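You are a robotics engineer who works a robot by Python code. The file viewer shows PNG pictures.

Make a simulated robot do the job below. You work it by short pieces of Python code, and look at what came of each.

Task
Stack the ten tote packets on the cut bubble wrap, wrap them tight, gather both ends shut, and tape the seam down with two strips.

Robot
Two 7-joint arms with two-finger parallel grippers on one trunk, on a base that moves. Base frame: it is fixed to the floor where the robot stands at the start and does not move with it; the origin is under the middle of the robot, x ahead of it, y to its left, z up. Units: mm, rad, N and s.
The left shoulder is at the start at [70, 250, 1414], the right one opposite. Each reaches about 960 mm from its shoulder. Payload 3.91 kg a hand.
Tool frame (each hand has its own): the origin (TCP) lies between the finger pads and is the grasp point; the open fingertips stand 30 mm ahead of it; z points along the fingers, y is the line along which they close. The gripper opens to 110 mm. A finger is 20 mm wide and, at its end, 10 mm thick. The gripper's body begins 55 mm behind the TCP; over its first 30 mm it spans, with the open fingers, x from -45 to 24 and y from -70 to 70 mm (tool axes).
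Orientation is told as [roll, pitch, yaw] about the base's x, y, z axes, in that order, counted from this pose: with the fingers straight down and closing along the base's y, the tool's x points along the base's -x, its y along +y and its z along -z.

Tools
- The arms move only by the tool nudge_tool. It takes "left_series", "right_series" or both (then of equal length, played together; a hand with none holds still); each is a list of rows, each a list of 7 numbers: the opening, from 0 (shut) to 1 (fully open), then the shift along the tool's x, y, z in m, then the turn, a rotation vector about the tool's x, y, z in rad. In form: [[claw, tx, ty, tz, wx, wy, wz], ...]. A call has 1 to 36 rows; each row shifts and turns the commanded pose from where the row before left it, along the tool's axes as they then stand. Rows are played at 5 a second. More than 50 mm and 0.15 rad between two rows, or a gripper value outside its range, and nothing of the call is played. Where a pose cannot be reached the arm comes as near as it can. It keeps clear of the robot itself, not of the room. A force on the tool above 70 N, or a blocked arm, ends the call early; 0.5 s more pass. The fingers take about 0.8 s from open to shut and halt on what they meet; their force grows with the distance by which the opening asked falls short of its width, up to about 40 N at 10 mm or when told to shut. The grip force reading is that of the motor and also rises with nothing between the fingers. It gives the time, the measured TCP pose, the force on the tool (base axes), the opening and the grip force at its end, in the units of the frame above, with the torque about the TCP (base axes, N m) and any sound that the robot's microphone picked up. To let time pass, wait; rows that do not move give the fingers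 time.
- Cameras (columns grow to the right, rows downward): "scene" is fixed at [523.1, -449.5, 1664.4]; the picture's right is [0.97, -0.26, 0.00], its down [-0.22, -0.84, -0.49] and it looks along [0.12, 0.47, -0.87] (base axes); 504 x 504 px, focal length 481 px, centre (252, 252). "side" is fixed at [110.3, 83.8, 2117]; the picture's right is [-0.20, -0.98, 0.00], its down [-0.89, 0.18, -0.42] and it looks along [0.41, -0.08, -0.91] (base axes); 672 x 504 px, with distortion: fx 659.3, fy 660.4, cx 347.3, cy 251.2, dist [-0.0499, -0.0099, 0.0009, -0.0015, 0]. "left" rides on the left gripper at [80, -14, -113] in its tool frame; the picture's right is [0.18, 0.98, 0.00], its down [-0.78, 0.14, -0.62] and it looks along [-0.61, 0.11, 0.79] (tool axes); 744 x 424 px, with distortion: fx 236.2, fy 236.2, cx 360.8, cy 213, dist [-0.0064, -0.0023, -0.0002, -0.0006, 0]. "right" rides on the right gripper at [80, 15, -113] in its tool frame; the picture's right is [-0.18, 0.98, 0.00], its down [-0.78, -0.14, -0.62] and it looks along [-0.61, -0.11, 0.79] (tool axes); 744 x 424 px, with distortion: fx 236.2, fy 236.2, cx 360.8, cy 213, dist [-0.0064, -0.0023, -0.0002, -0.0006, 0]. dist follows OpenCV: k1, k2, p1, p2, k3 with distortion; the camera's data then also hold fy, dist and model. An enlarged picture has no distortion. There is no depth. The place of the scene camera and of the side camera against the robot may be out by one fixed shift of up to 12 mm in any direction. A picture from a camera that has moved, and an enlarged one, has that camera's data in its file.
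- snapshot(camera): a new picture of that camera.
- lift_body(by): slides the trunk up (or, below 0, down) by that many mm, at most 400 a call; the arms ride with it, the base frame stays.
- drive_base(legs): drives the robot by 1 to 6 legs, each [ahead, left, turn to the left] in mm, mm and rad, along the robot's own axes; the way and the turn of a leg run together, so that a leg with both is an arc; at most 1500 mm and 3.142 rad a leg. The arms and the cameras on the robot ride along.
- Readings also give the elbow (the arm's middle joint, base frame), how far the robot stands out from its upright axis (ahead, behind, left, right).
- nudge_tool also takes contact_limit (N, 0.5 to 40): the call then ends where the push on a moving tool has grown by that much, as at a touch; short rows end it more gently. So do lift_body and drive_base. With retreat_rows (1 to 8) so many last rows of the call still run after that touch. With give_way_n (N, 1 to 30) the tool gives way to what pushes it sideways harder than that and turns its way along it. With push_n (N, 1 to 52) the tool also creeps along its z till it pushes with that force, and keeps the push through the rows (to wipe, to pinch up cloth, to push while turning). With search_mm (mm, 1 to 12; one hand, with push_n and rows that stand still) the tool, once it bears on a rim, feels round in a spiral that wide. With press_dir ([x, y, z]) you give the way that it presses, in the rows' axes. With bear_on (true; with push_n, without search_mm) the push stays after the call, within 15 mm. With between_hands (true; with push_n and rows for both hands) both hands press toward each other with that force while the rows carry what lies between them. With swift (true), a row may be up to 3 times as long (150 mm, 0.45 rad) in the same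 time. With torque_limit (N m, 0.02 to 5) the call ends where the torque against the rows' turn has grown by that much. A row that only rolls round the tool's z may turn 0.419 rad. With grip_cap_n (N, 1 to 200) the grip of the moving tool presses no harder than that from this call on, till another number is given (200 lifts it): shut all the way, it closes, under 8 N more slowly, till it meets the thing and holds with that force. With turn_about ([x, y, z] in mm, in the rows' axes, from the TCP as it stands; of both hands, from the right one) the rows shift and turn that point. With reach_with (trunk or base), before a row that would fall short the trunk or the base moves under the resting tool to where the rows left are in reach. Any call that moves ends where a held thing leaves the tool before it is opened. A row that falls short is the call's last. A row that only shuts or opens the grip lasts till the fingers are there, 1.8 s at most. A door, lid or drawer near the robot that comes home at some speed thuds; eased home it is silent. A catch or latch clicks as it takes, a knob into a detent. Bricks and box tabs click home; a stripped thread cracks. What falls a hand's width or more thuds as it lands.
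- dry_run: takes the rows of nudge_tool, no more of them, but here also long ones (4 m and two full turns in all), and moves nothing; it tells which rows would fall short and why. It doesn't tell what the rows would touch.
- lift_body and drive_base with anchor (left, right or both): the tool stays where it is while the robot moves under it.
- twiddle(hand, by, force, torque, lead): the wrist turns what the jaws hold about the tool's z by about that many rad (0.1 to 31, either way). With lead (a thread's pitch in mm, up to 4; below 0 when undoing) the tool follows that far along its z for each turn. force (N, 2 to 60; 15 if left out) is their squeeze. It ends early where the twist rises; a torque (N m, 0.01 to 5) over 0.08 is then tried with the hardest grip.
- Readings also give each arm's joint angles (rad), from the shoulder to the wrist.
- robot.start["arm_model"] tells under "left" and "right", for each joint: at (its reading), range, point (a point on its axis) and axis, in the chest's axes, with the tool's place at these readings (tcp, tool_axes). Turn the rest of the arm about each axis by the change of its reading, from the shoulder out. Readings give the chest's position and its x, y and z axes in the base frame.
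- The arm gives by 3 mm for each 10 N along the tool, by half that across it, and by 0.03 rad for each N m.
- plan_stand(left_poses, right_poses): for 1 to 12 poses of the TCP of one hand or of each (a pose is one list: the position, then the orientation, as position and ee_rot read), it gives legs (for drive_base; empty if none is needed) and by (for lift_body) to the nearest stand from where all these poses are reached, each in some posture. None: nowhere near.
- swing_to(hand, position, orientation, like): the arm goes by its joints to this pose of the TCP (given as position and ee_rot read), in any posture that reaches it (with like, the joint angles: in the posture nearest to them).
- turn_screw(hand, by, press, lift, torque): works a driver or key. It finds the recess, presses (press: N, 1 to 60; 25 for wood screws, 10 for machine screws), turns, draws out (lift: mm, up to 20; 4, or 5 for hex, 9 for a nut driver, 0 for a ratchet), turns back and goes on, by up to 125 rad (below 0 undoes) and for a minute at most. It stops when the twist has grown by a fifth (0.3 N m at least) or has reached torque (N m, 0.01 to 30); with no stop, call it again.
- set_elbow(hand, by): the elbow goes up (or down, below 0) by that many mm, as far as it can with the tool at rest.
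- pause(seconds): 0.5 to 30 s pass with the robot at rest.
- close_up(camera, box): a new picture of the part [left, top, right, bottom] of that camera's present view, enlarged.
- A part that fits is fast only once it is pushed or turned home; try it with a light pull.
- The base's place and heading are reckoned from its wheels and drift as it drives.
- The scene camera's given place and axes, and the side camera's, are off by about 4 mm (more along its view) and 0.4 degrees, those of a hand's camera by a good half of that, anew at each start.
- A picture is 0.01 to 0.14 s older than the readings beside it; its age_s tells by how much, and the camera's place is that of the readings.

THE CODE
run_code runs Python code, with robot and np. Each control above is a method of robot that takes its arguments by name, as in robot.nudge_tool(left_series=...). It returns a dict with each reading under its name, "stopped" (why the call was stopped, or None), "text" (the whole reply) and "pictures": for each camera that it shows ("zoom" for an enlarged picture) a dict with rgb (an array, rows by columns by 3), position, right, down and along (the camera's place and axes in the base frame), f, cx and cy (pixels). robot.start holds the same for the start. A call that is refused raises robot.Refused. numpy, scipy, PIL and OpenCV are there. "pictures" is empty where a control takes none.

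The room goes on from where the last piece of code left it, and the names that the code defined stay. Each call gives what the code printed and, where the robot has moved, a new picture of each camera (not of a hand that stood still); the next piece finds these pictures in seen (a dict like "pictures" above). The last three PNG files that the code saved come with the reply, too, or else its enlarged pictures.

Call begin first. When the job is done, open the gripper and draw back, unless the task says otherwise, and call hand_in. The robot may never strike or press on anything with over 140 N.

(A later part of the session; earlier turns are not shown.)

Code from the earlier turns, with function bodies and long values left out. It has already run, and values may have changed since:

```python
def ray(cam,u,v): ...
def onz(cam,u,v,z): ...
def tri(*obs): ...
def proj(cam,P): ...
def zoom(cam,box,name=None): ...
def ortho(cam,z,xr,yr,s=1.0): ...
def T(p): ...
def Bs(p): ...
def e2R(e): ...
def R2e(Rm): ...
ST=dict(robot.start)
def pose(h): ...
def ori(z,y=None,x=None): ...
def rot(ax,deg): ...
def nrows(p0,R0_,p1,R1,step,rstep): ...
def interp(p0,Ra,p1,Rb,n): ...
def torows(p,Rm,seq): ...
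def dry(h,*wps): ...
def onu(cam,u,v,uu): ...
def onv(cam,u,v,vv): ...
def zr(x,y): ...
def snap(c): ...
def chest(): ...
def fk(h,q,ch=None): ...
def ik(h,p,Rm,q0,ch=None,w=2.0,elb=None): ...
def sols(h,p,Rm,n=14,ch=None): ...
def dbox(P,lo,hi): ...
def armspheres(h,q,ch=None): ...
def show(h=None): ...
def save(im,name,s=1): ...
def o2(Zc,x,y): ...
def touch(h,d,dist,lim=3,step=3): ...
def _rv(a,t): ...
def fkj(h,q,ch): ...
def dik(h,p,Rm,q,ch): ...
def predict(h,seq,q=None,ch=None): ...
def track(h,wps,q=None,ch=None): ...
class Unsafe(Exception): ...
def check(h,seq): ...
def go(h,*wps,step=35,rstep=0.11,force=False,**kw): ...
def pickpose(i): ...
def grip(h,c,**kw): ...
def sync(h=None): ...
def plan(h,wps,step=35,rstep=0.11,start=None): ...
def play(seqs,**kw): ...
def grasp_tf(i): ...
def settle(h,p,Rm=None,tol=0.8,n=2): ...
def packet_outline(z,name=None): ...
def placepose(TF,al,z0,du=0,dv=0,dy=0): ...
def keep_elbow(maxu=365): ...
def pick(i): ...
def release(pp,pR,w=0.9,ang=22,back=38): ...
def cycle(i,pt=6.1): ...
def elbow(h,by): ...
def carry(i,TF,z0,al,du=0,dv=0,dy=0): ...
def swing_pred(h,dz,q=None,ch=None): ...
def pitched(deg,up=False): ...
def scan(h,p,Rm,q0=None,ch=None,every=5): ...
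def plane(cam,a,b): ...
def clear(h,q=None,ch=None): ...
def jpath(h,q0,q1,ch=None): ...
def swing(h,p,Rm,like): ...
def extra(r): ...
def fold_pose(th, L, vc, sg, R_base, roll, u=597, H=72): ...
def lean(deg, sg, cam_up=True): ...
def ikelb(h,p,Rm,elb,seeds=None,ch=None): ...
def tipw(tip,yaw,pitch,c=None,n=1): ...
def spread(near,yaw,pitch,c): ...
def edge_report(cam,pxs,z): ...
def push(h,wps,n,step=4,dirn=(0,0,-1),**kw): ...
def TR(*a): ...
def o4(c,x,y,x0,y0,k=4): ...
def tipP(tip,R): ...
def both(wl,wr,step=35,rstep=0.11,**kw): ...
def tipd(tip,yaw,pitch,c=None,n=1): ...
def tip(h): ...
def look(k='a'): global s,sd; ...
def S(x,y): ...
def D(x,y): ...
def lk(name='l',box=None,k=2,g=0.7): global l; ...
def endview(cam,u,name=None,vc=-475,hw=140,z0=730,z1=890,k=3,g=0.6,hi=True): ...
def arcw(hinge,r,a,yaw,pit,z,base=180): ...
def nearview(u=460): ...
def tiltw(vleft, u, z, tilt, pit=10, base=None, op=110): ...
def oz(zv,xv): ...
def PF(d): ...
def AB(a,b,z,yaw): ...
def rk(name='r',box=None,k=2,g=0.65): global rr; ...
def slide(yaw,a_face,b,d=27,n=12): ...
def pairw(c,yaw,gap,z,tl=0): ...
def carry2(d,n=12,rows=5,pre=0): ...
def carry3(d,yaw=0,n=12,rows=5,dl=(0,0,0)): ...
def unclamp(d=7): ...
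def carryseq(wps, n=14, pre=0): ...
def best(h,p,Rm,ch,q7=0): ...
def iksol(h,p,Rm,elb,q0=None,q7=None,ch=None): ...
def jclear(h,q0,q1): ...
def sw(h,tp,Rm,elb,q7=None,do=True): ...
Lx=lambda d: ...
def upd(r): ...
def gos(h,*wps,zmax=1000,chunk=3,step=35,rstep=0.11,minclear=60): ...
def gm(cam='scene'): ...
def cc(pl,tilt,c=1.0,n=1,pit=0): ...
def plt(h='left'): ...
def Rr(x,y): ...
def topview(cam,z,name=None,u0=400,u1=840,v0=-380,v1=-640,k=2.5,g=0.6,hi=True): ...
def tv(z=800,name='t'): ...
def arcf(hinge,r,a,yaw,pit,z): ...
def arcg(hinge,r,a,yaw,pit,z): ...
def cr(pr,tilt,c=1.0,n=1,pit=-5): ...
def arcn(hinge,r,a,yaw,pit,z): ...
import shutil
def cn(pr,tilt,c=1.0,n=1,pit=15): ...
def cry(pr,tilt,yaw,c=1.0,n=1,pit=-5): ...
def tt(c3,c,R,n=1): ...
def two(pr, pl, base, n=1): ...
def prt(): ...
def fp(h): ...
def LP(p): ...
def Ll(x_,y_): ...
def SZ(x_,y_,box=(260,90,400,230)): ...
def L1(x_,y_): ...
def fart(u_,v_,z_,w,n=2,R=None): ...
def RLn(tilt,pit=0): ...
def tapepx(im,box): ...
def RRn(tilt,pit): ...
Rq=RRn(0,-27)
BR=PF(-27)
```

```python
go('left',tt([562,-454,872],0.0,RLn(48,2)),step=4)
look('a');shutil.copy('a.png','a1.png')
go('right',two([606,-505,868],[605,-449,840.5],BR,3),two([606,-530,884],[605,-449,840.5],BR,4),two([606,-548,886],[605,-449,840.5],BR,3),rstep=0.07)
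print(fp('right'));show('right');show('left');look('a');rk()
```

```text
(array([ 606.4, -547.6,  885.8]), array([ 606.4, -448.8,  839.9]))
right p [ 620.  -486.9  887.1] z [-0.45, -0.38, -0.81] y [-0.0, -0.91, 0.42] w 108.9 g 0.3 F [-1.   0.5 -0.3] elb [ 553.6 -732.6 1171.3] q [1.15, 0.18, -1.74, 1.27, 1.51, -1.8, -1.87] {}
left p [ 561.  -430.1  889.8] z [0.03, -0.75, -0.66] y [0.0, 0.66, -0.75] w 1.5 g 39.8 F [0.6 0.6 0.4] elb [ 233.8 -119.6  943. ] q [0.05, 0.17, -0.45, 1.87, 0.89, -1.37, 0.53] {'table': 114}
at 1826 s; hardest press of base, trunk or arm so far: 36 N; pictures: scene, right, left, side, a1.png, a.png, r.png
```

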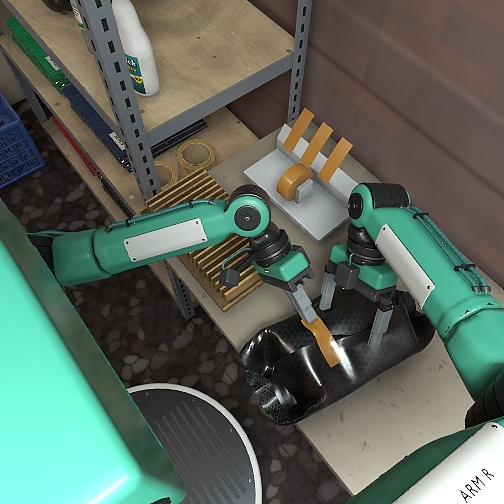

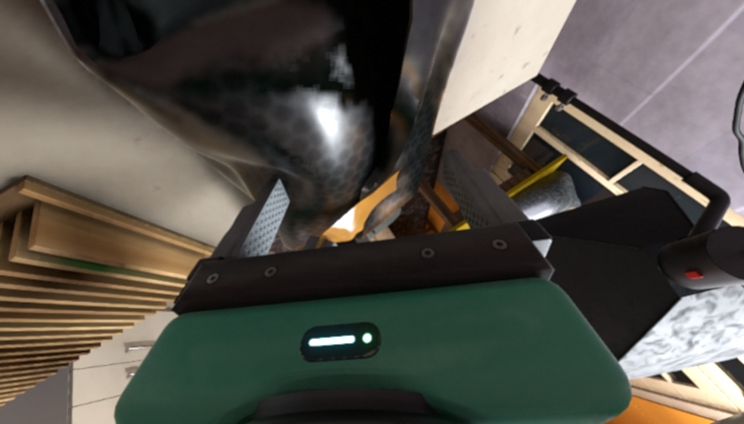

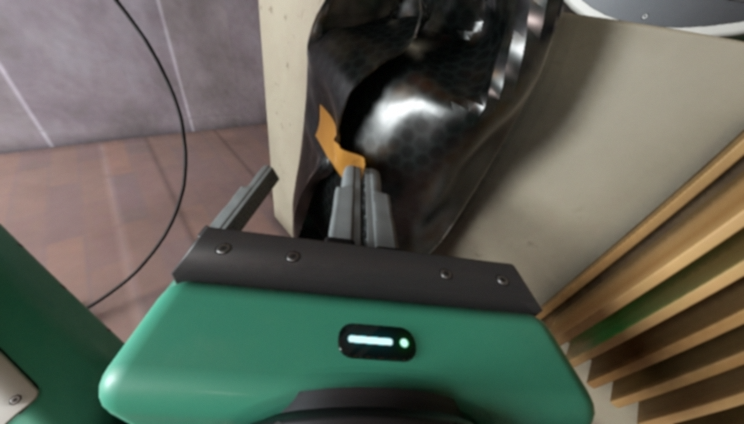

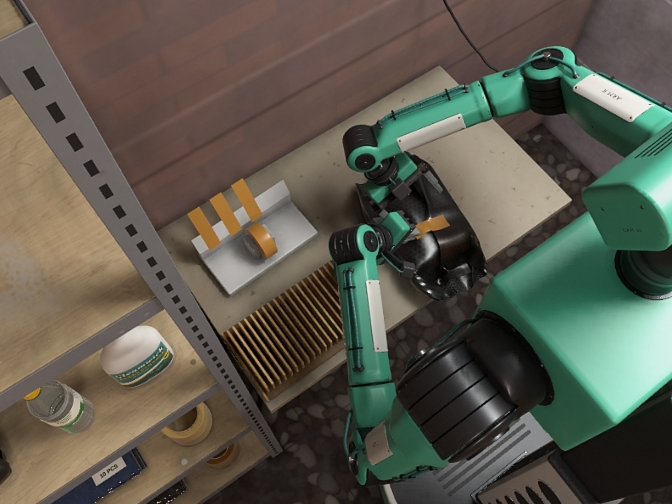

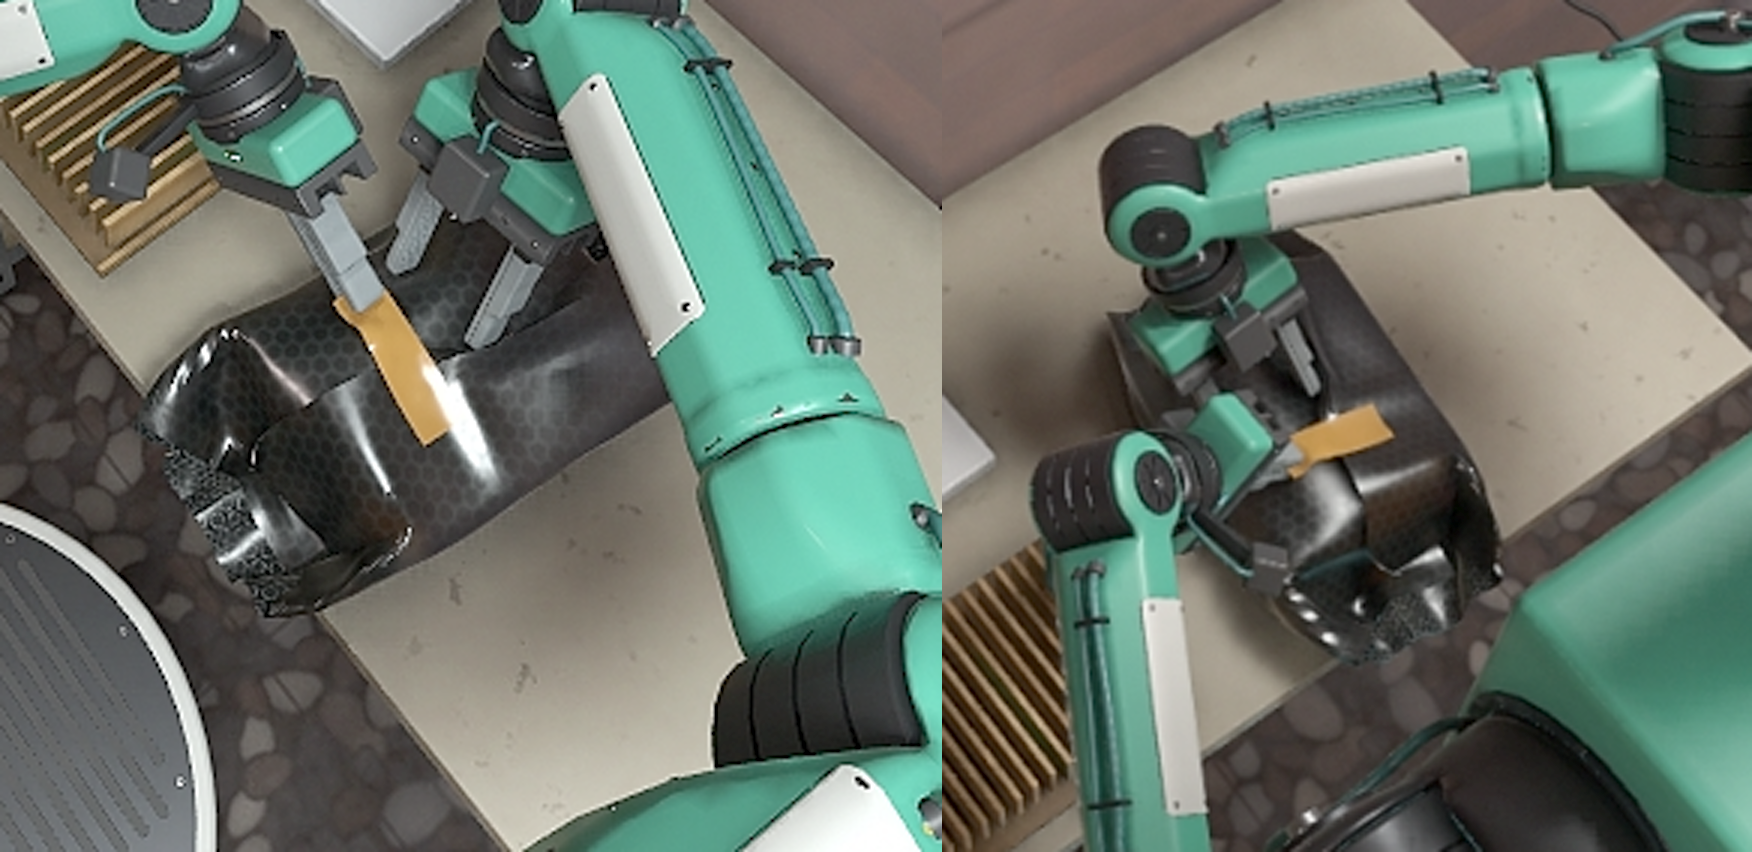

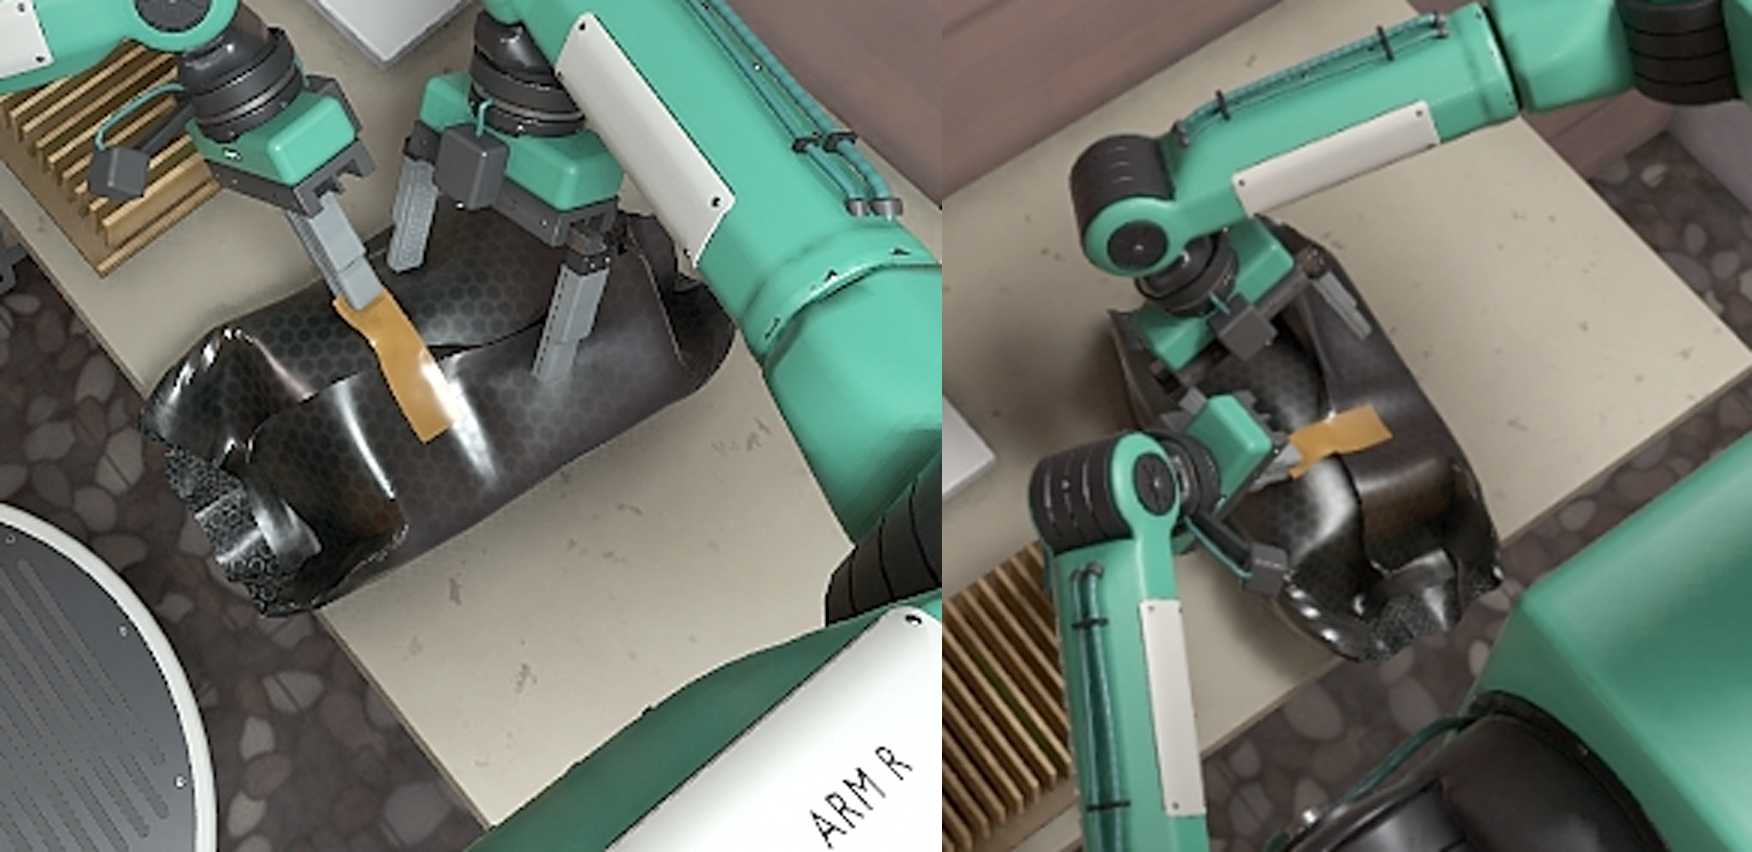

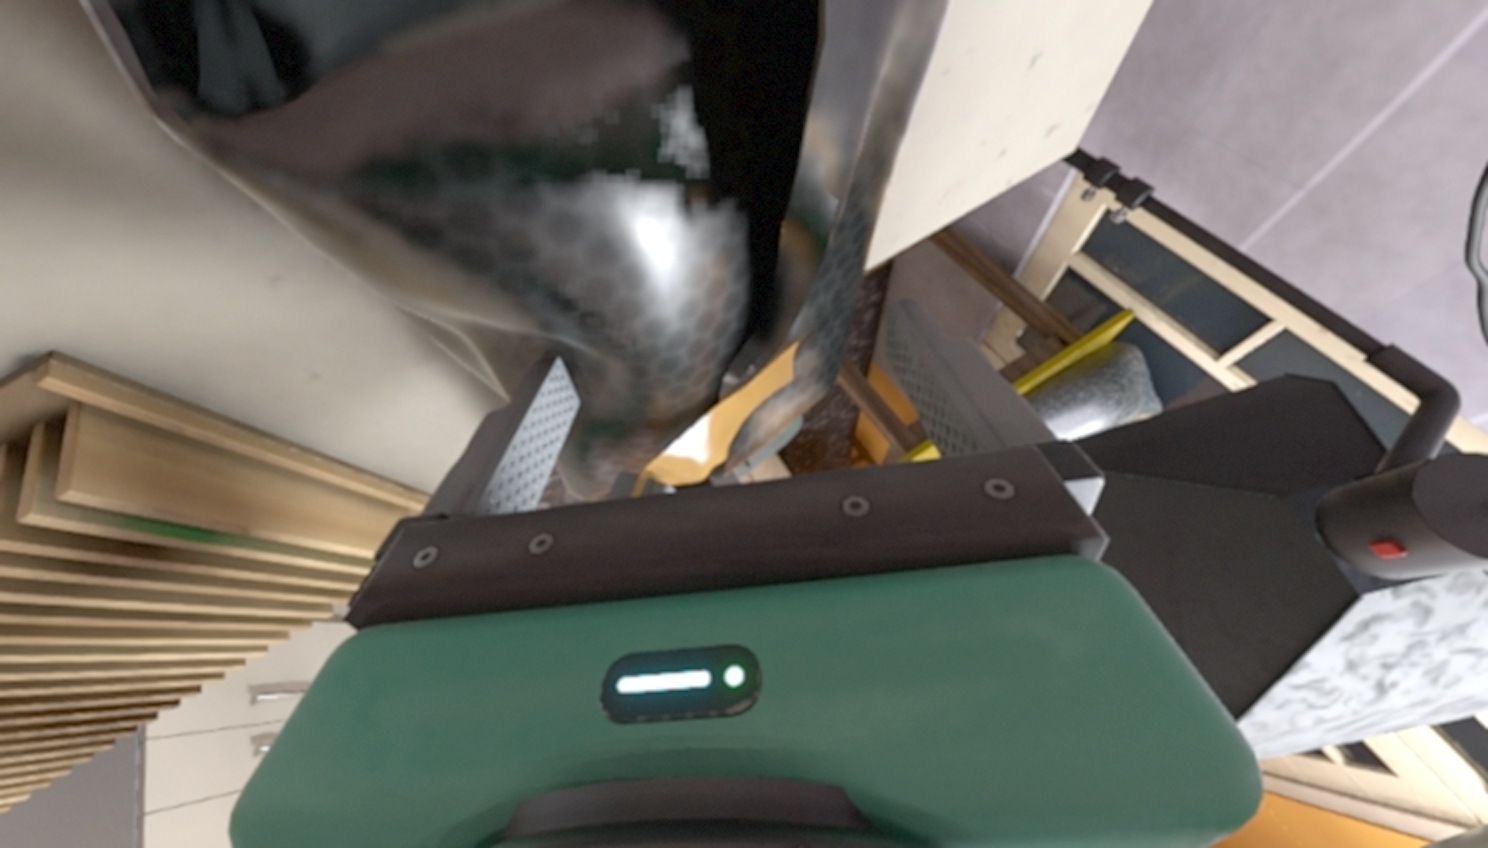

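```python
show()
print(fp('right'),fp('left'))
look('a')
```

```text
left p [ 561.  -430.1  889.8] z [0.03, -0.75, -0.66] y [0.0, 0.66, -0.75] w 1.5 g 39.8 F [0.6 0.6 0.4] elb [ 233.8 -119.6  943. ] q [0.05, 0.17, -0.45, 1.87, 0.89, -1.37, 0.53] {'table': 114}
right p [ 620.  -486.9  887.1] z [-0.45, -0.38, -0.81] y [-0.0, -0.91, 0.42] w 108.9 g 0.3 F [-1.   0.5 -0.3] elb [ 553.6 -732.6 1171.3] q [1.15, 0.18, -1.74, 1.27, 1.51, -1.8, -1.87] {}
(array([ 606.4, -547.6,  885.8]), array([ 606.4, -448.8,  839.9])) (array([ 561.9, -453. ,  870.4]), array([ 561.9, -452. ,  869.3]))
at 1826 s; hardest press of base, trunk or arm so far: 36 N; pictures: a.png
```

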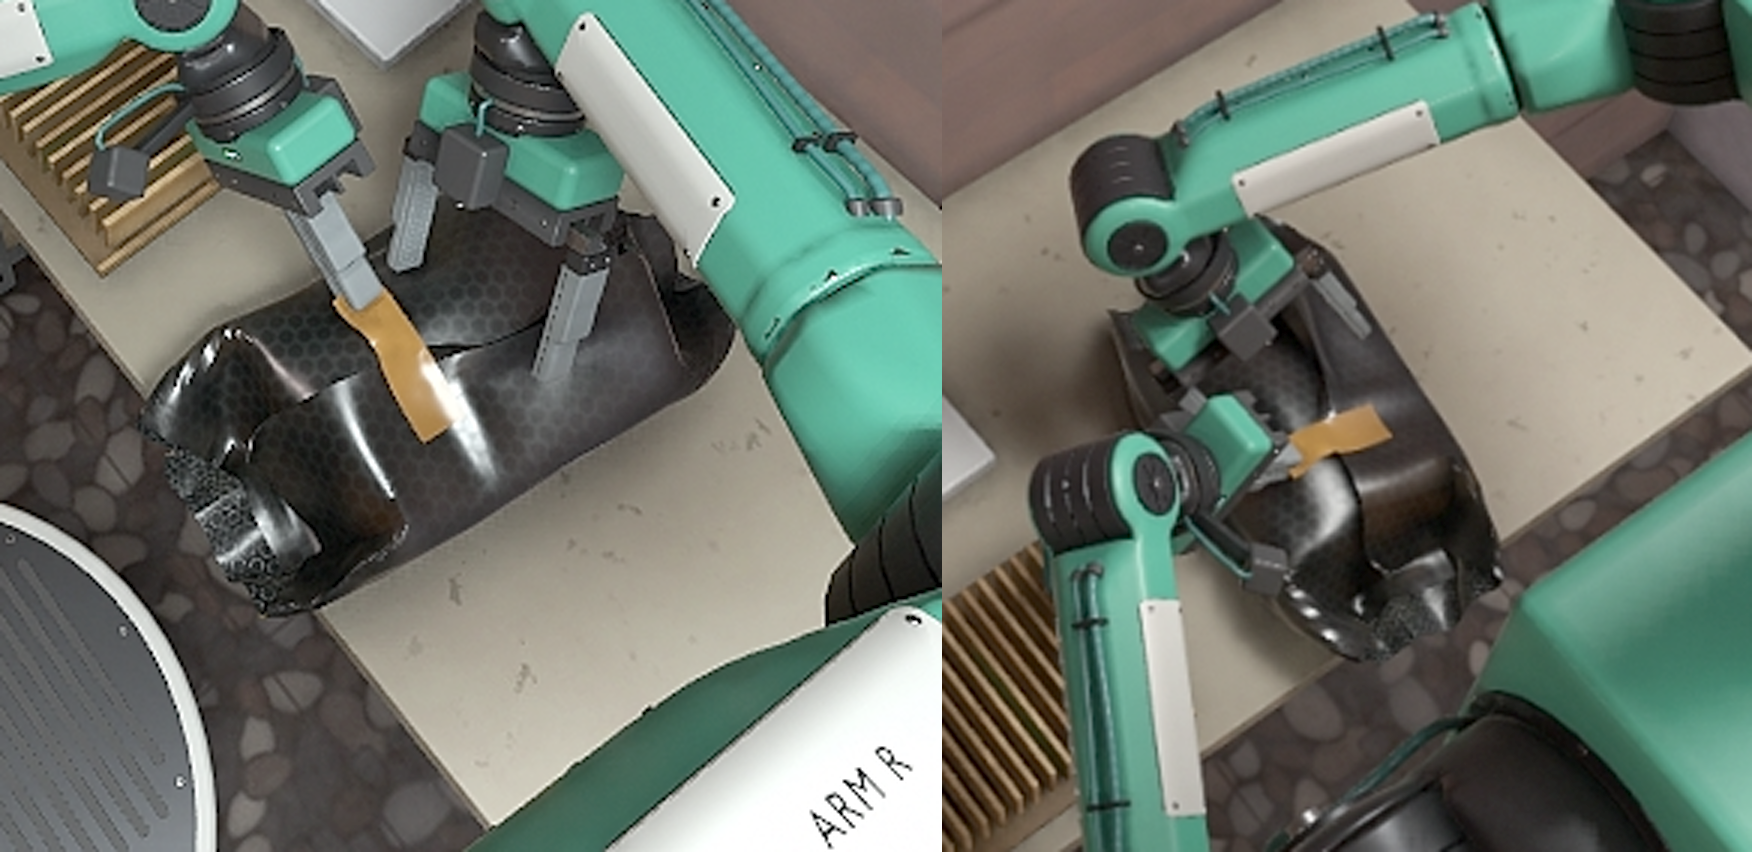

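```python
lk(); rk(); tv(850)
```

```text
at 1826 s; hardest press of base, trunk or arm so far: 36 N; pictures: l.png, r.png, t.png
```

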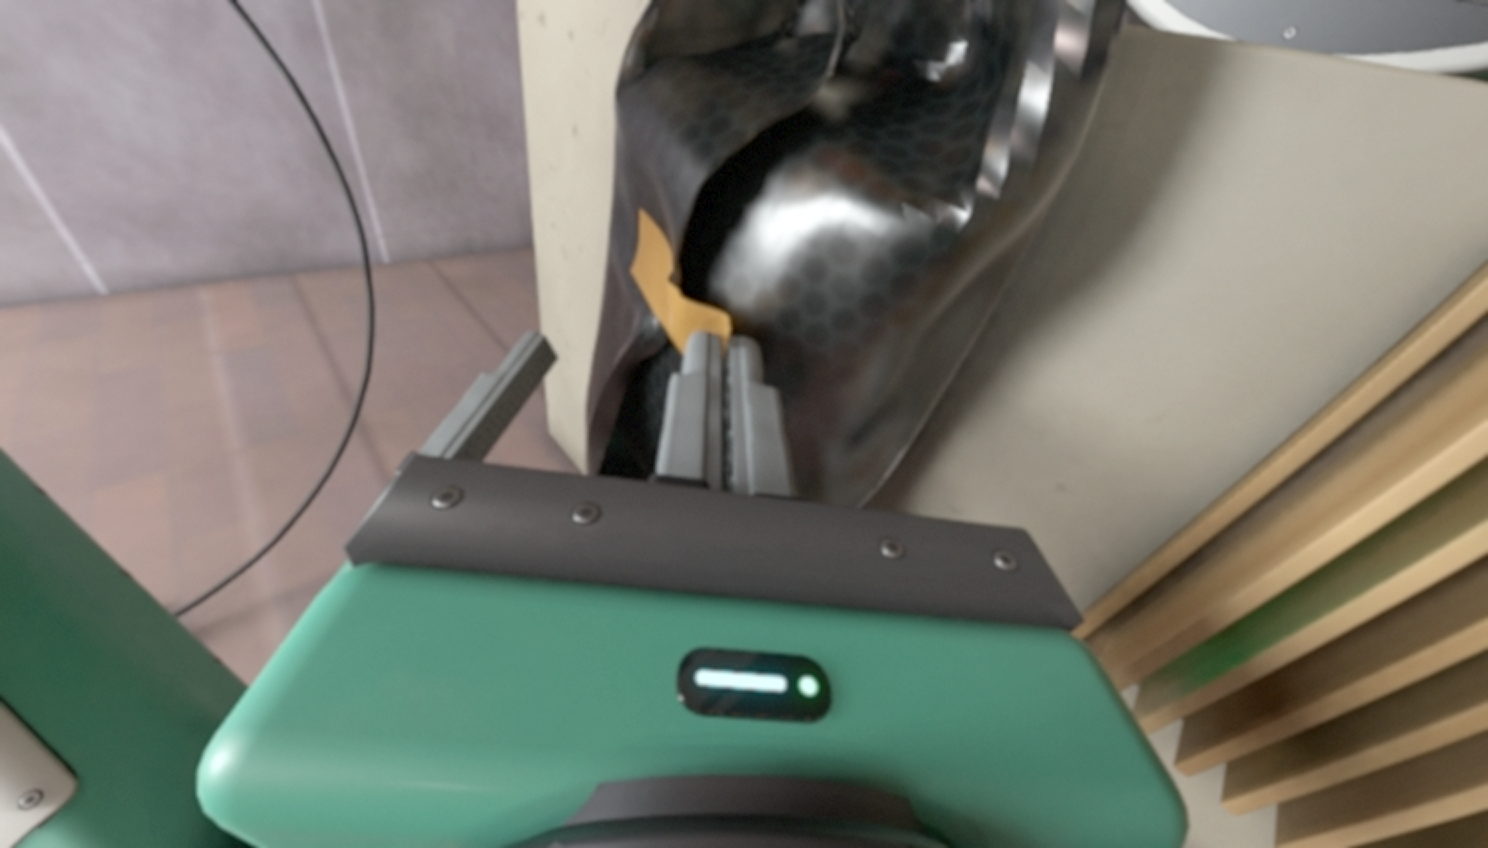

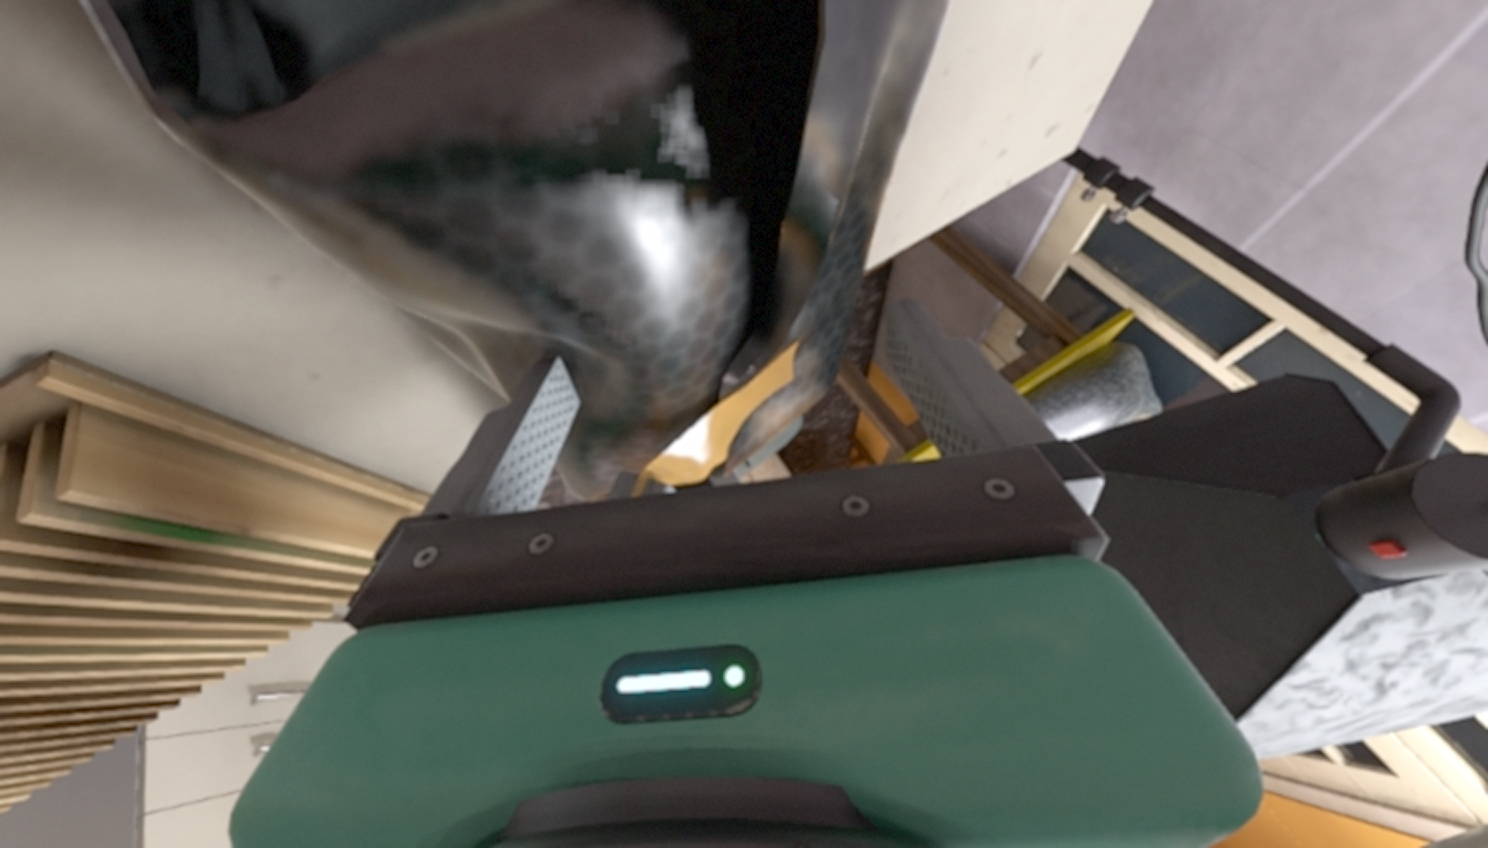

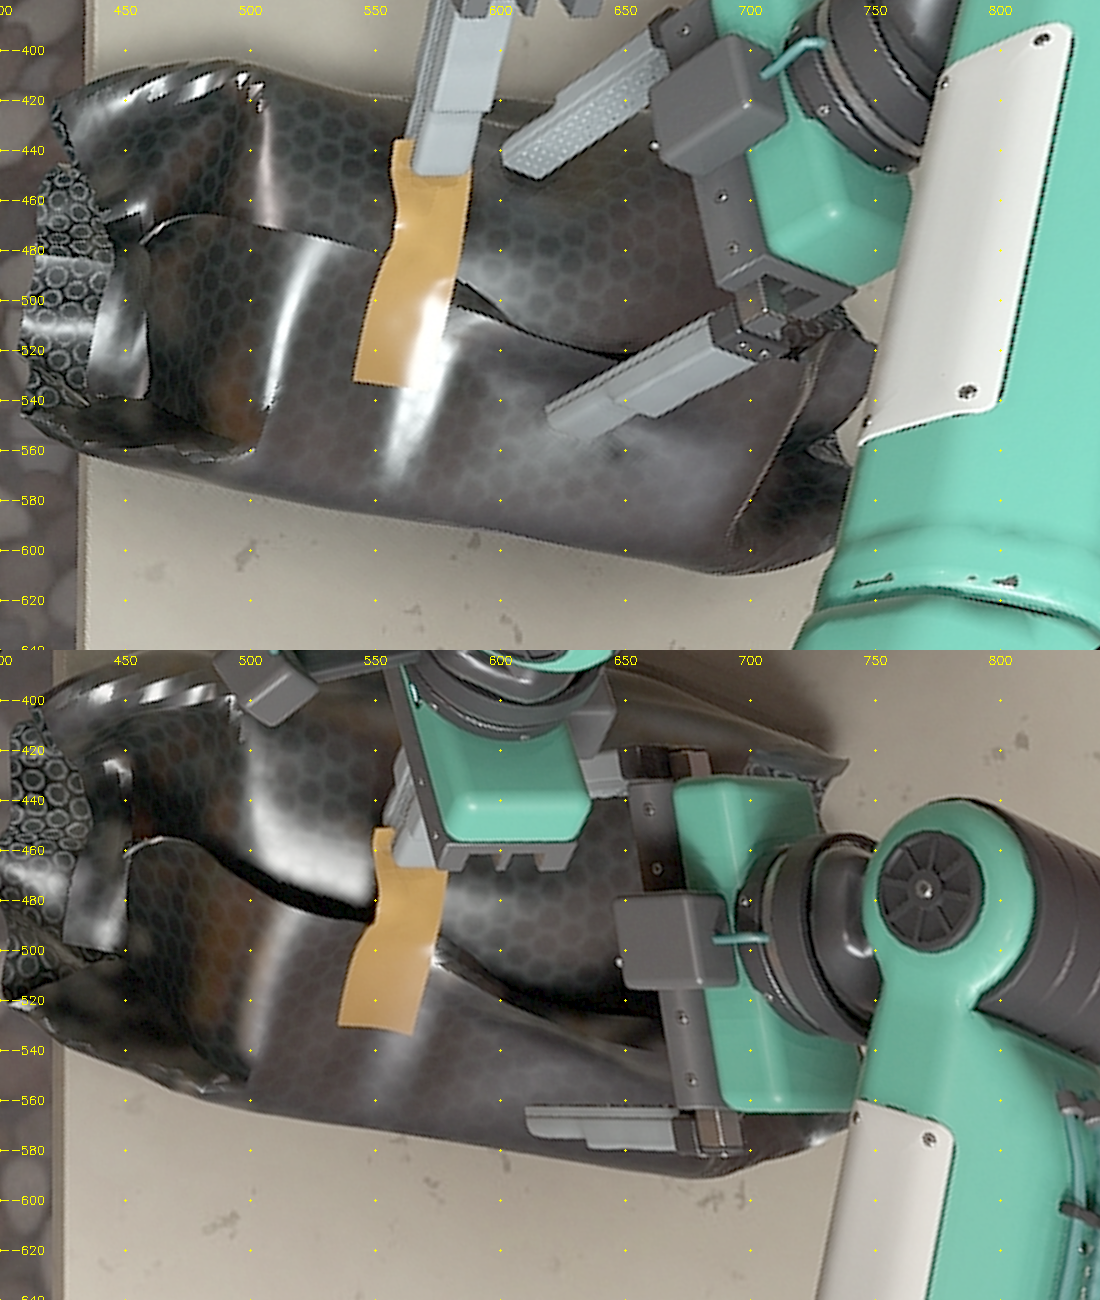

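```python
both([tt([562,-445,869],0,RLn(48,2),6)],[two([606,-552,864],[605,-449,840.5],BR,6)],step=8,rstep=0.05)
show(); print(fp('right'))
look('a'); lk(); rk()
```

```text
left p [ 561.5 -423.3  890. ] z [0.04, -0.74, -0.67] y [-0.0, 0.67, -0.75] w 1.5 g 39.7 F [ 0.4 -1.4 -0.6] elb [ 229.4 -114.8  942.5] q [0.04, 0.18, -0.44, 1.88, 0.9, -1.37, 0.53] {'table': 115}
right p [ 619.2 -495.3  878. ] z [-0.46, -0.2, -0.87] y [0.0, -0.98, 0.22] w 106.0 g 0.2 F [-0.1 -0.5  2. ] elb [ 543.3 -771.  1165.2] q [1.13, 0.28, -1.69, 1.36, 1.53, -1.65, -1.97] {}
(array([ 605.5, -552.9,  863.7]), array([ 605.5, -449.6,  840.2]))
at 1828 s; hardest press of base, trunk or arm so far: 36 N; pictures: scene, right, left, side, a.png, l.png, r.png
```

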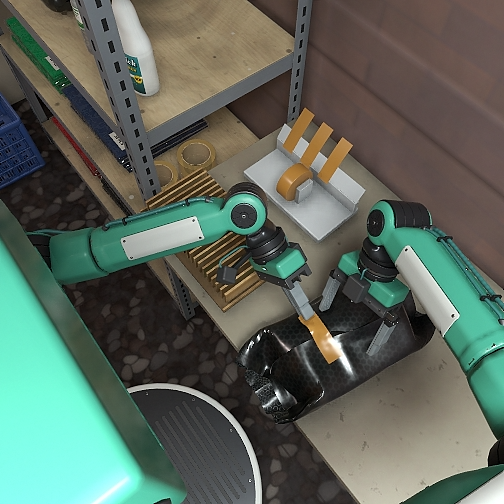

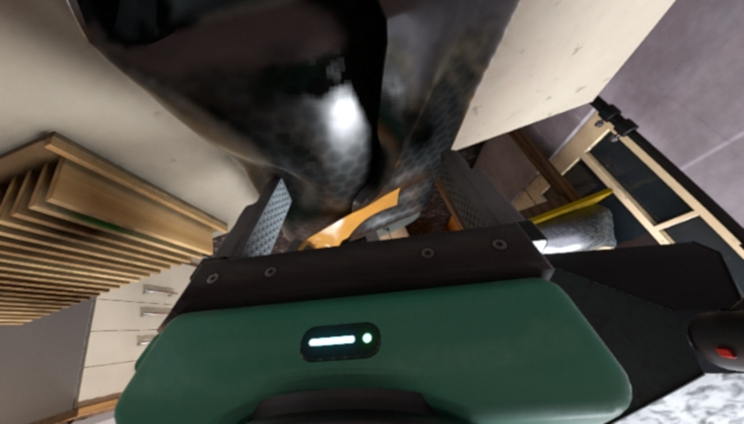

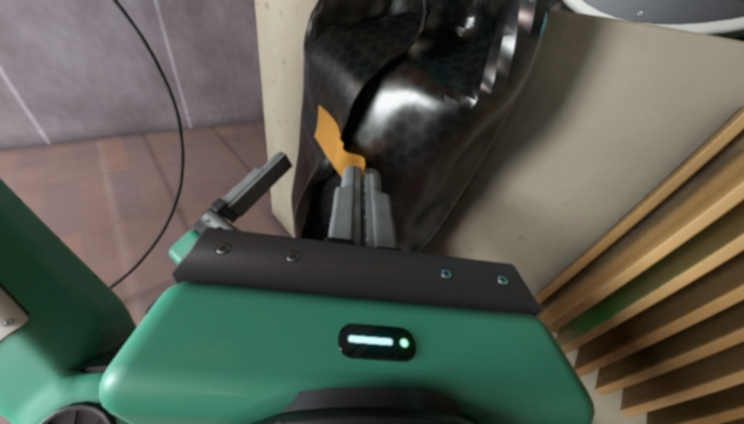

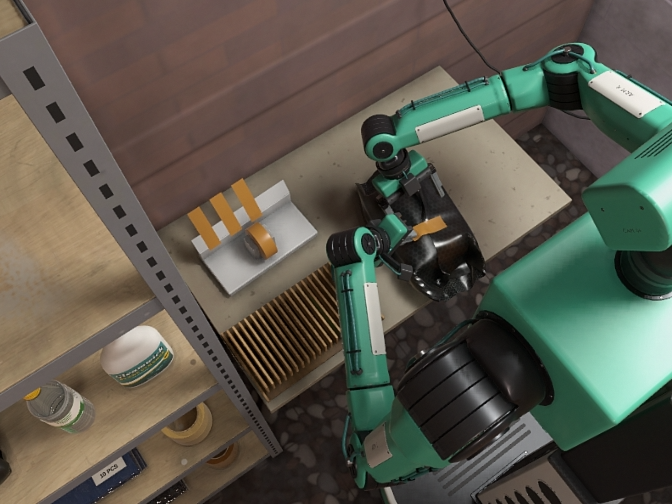

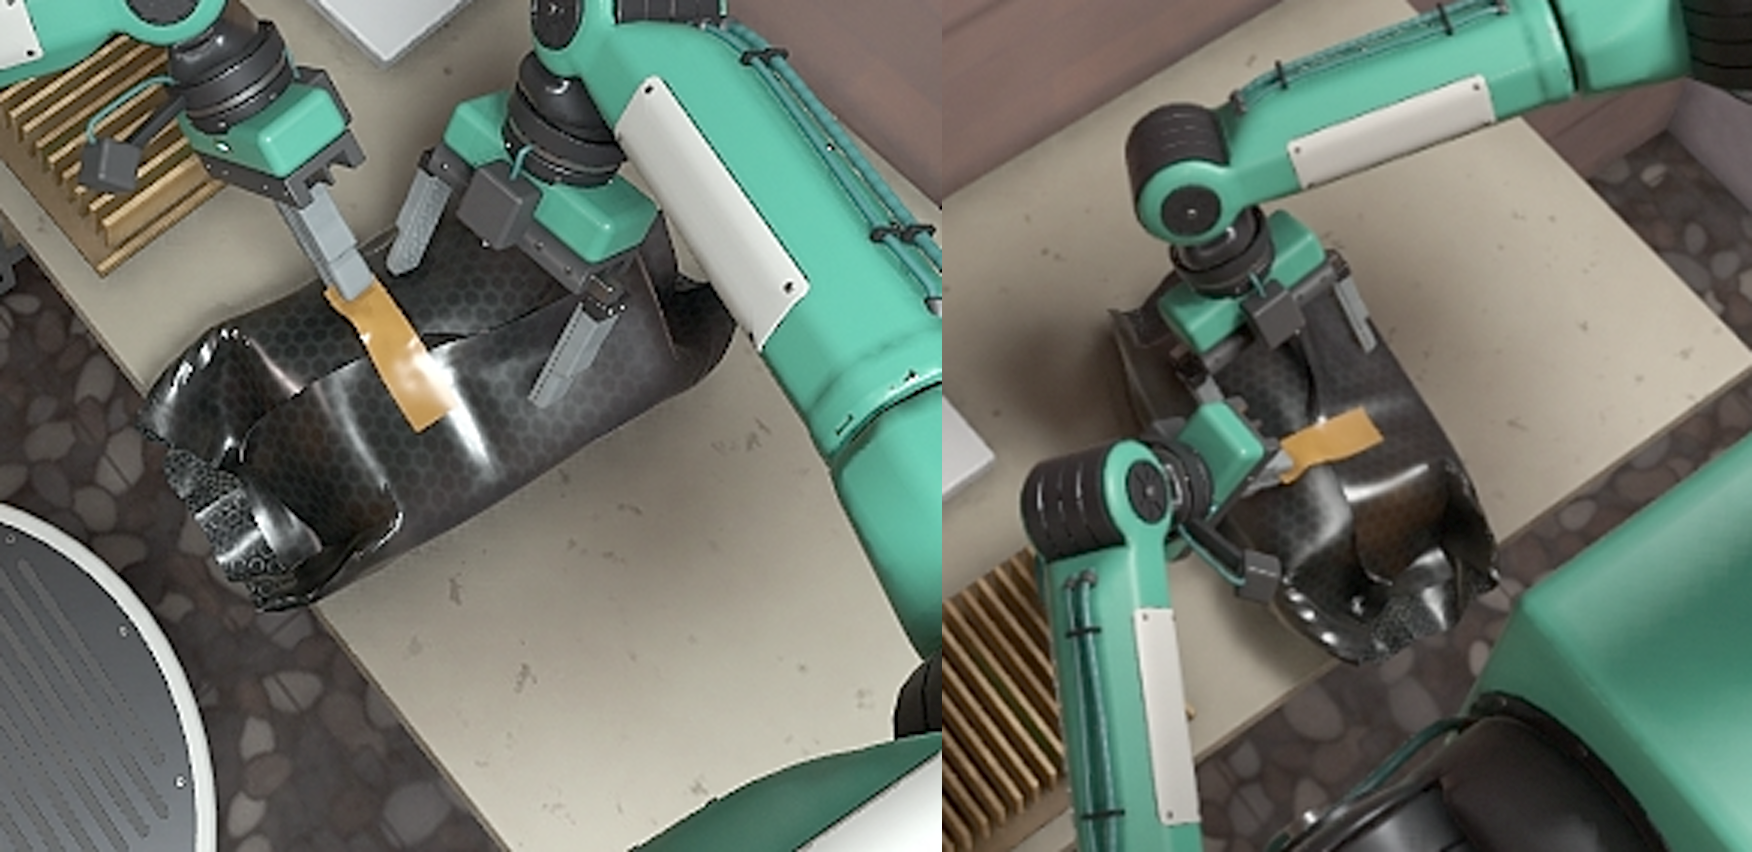

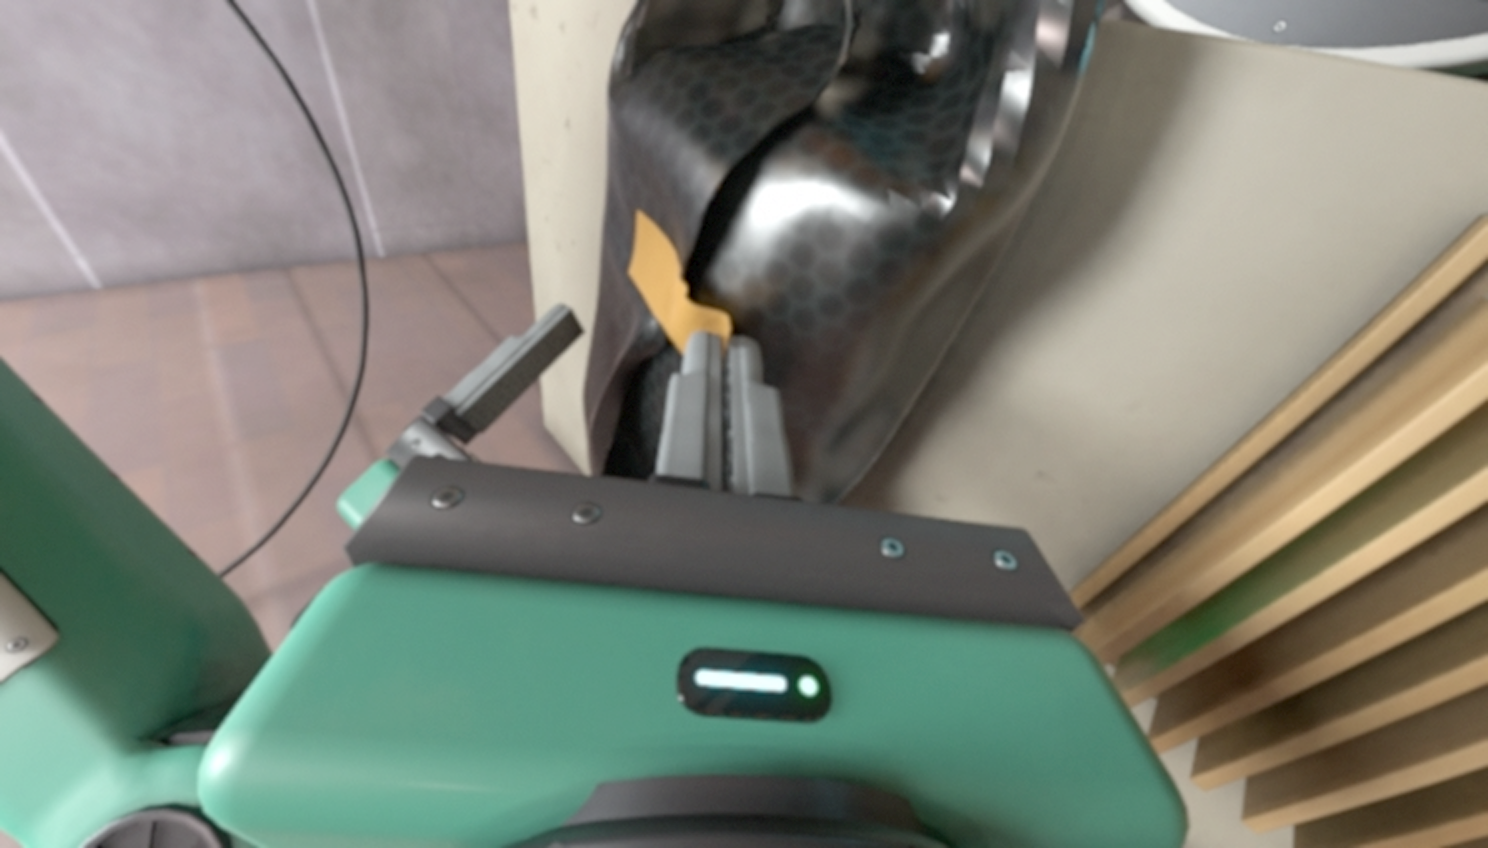

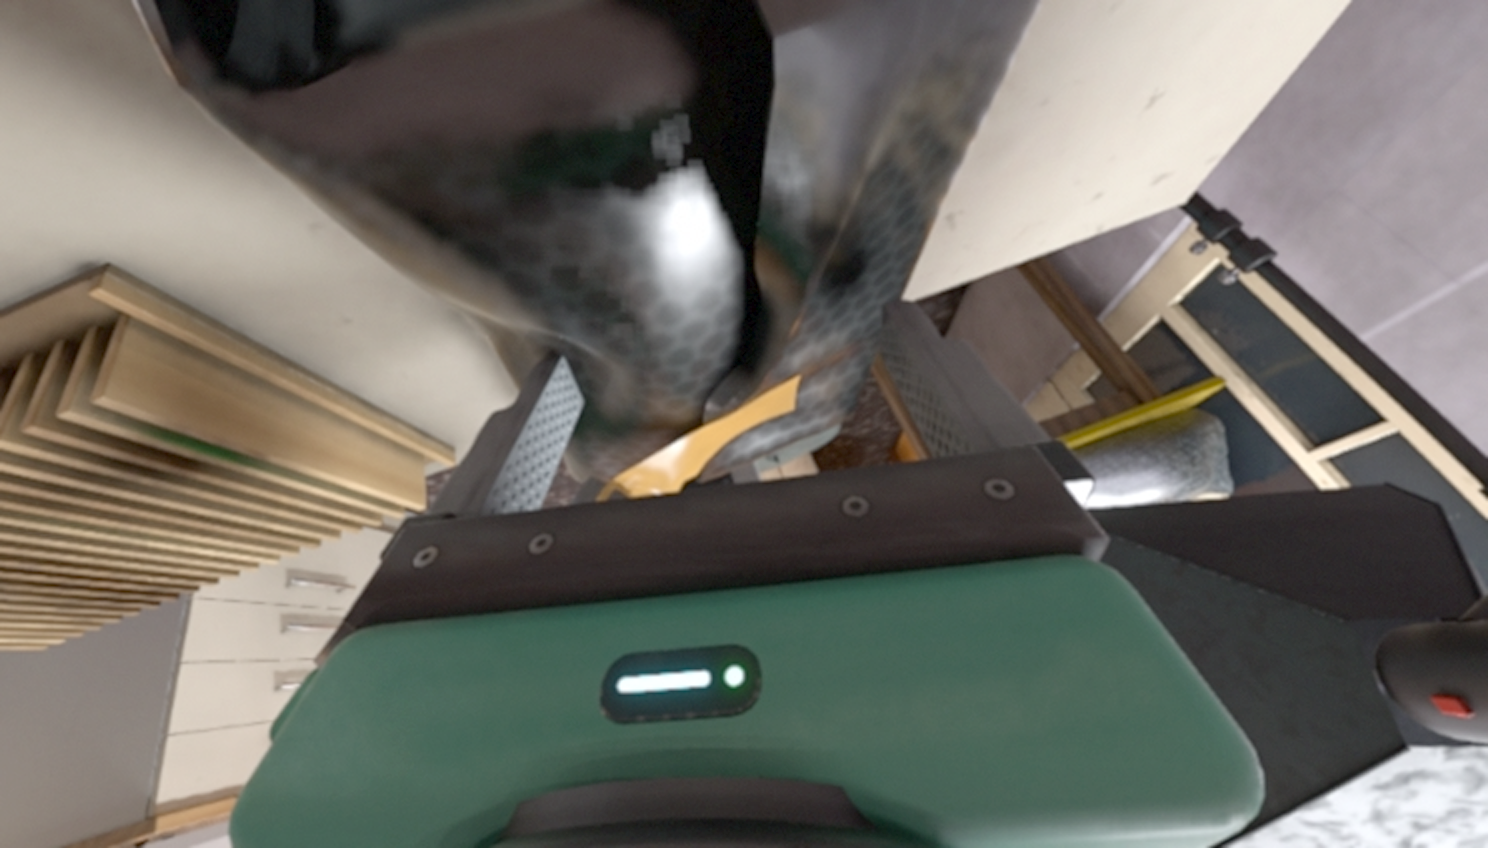

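```python
both([tt([562,-440,864],0,RLn(48,2),6)],[two([606,-547,846],[605,-449,840.5],BR,6)],step=8,rstep=0.05)
show(); print(fp('right'))
look('a'); lk(); rk()
```

```text
left p [ 562.  -416.5  884.9] z [0.04, -0.74, -0.67] y [0.0, 0.67, -0.75] w 1.5 g 40.1 F [ 0.1 -1.6  0. ] elb [ 227.6 -109.6  940. ] q [0.04, 0.19, -0.43, 1.87, 0.91, -1.36, 0.52] {'table': 109}
right p [ 617.7 -496.9  869.7] z [-0.46, -0.05, -0.89] y [0.0, -1.0, 0.05] w 97.1 g 0.6 F [0.1 1.7 3.1] elb [ 530.8 -800.5 1155.9] q [1.09, 0.35, -1.63, 1.39, 1.54, -1.55, -2.08] {}
(array([ 604.1, -546.7,  845.5]), array([ 604. , -449.8,  840.6]))
at 1830 s; hardest press of base, trunk or arm so far: 36 N; pictures: scene, right, left, side, a.png, l.png, r.png
```

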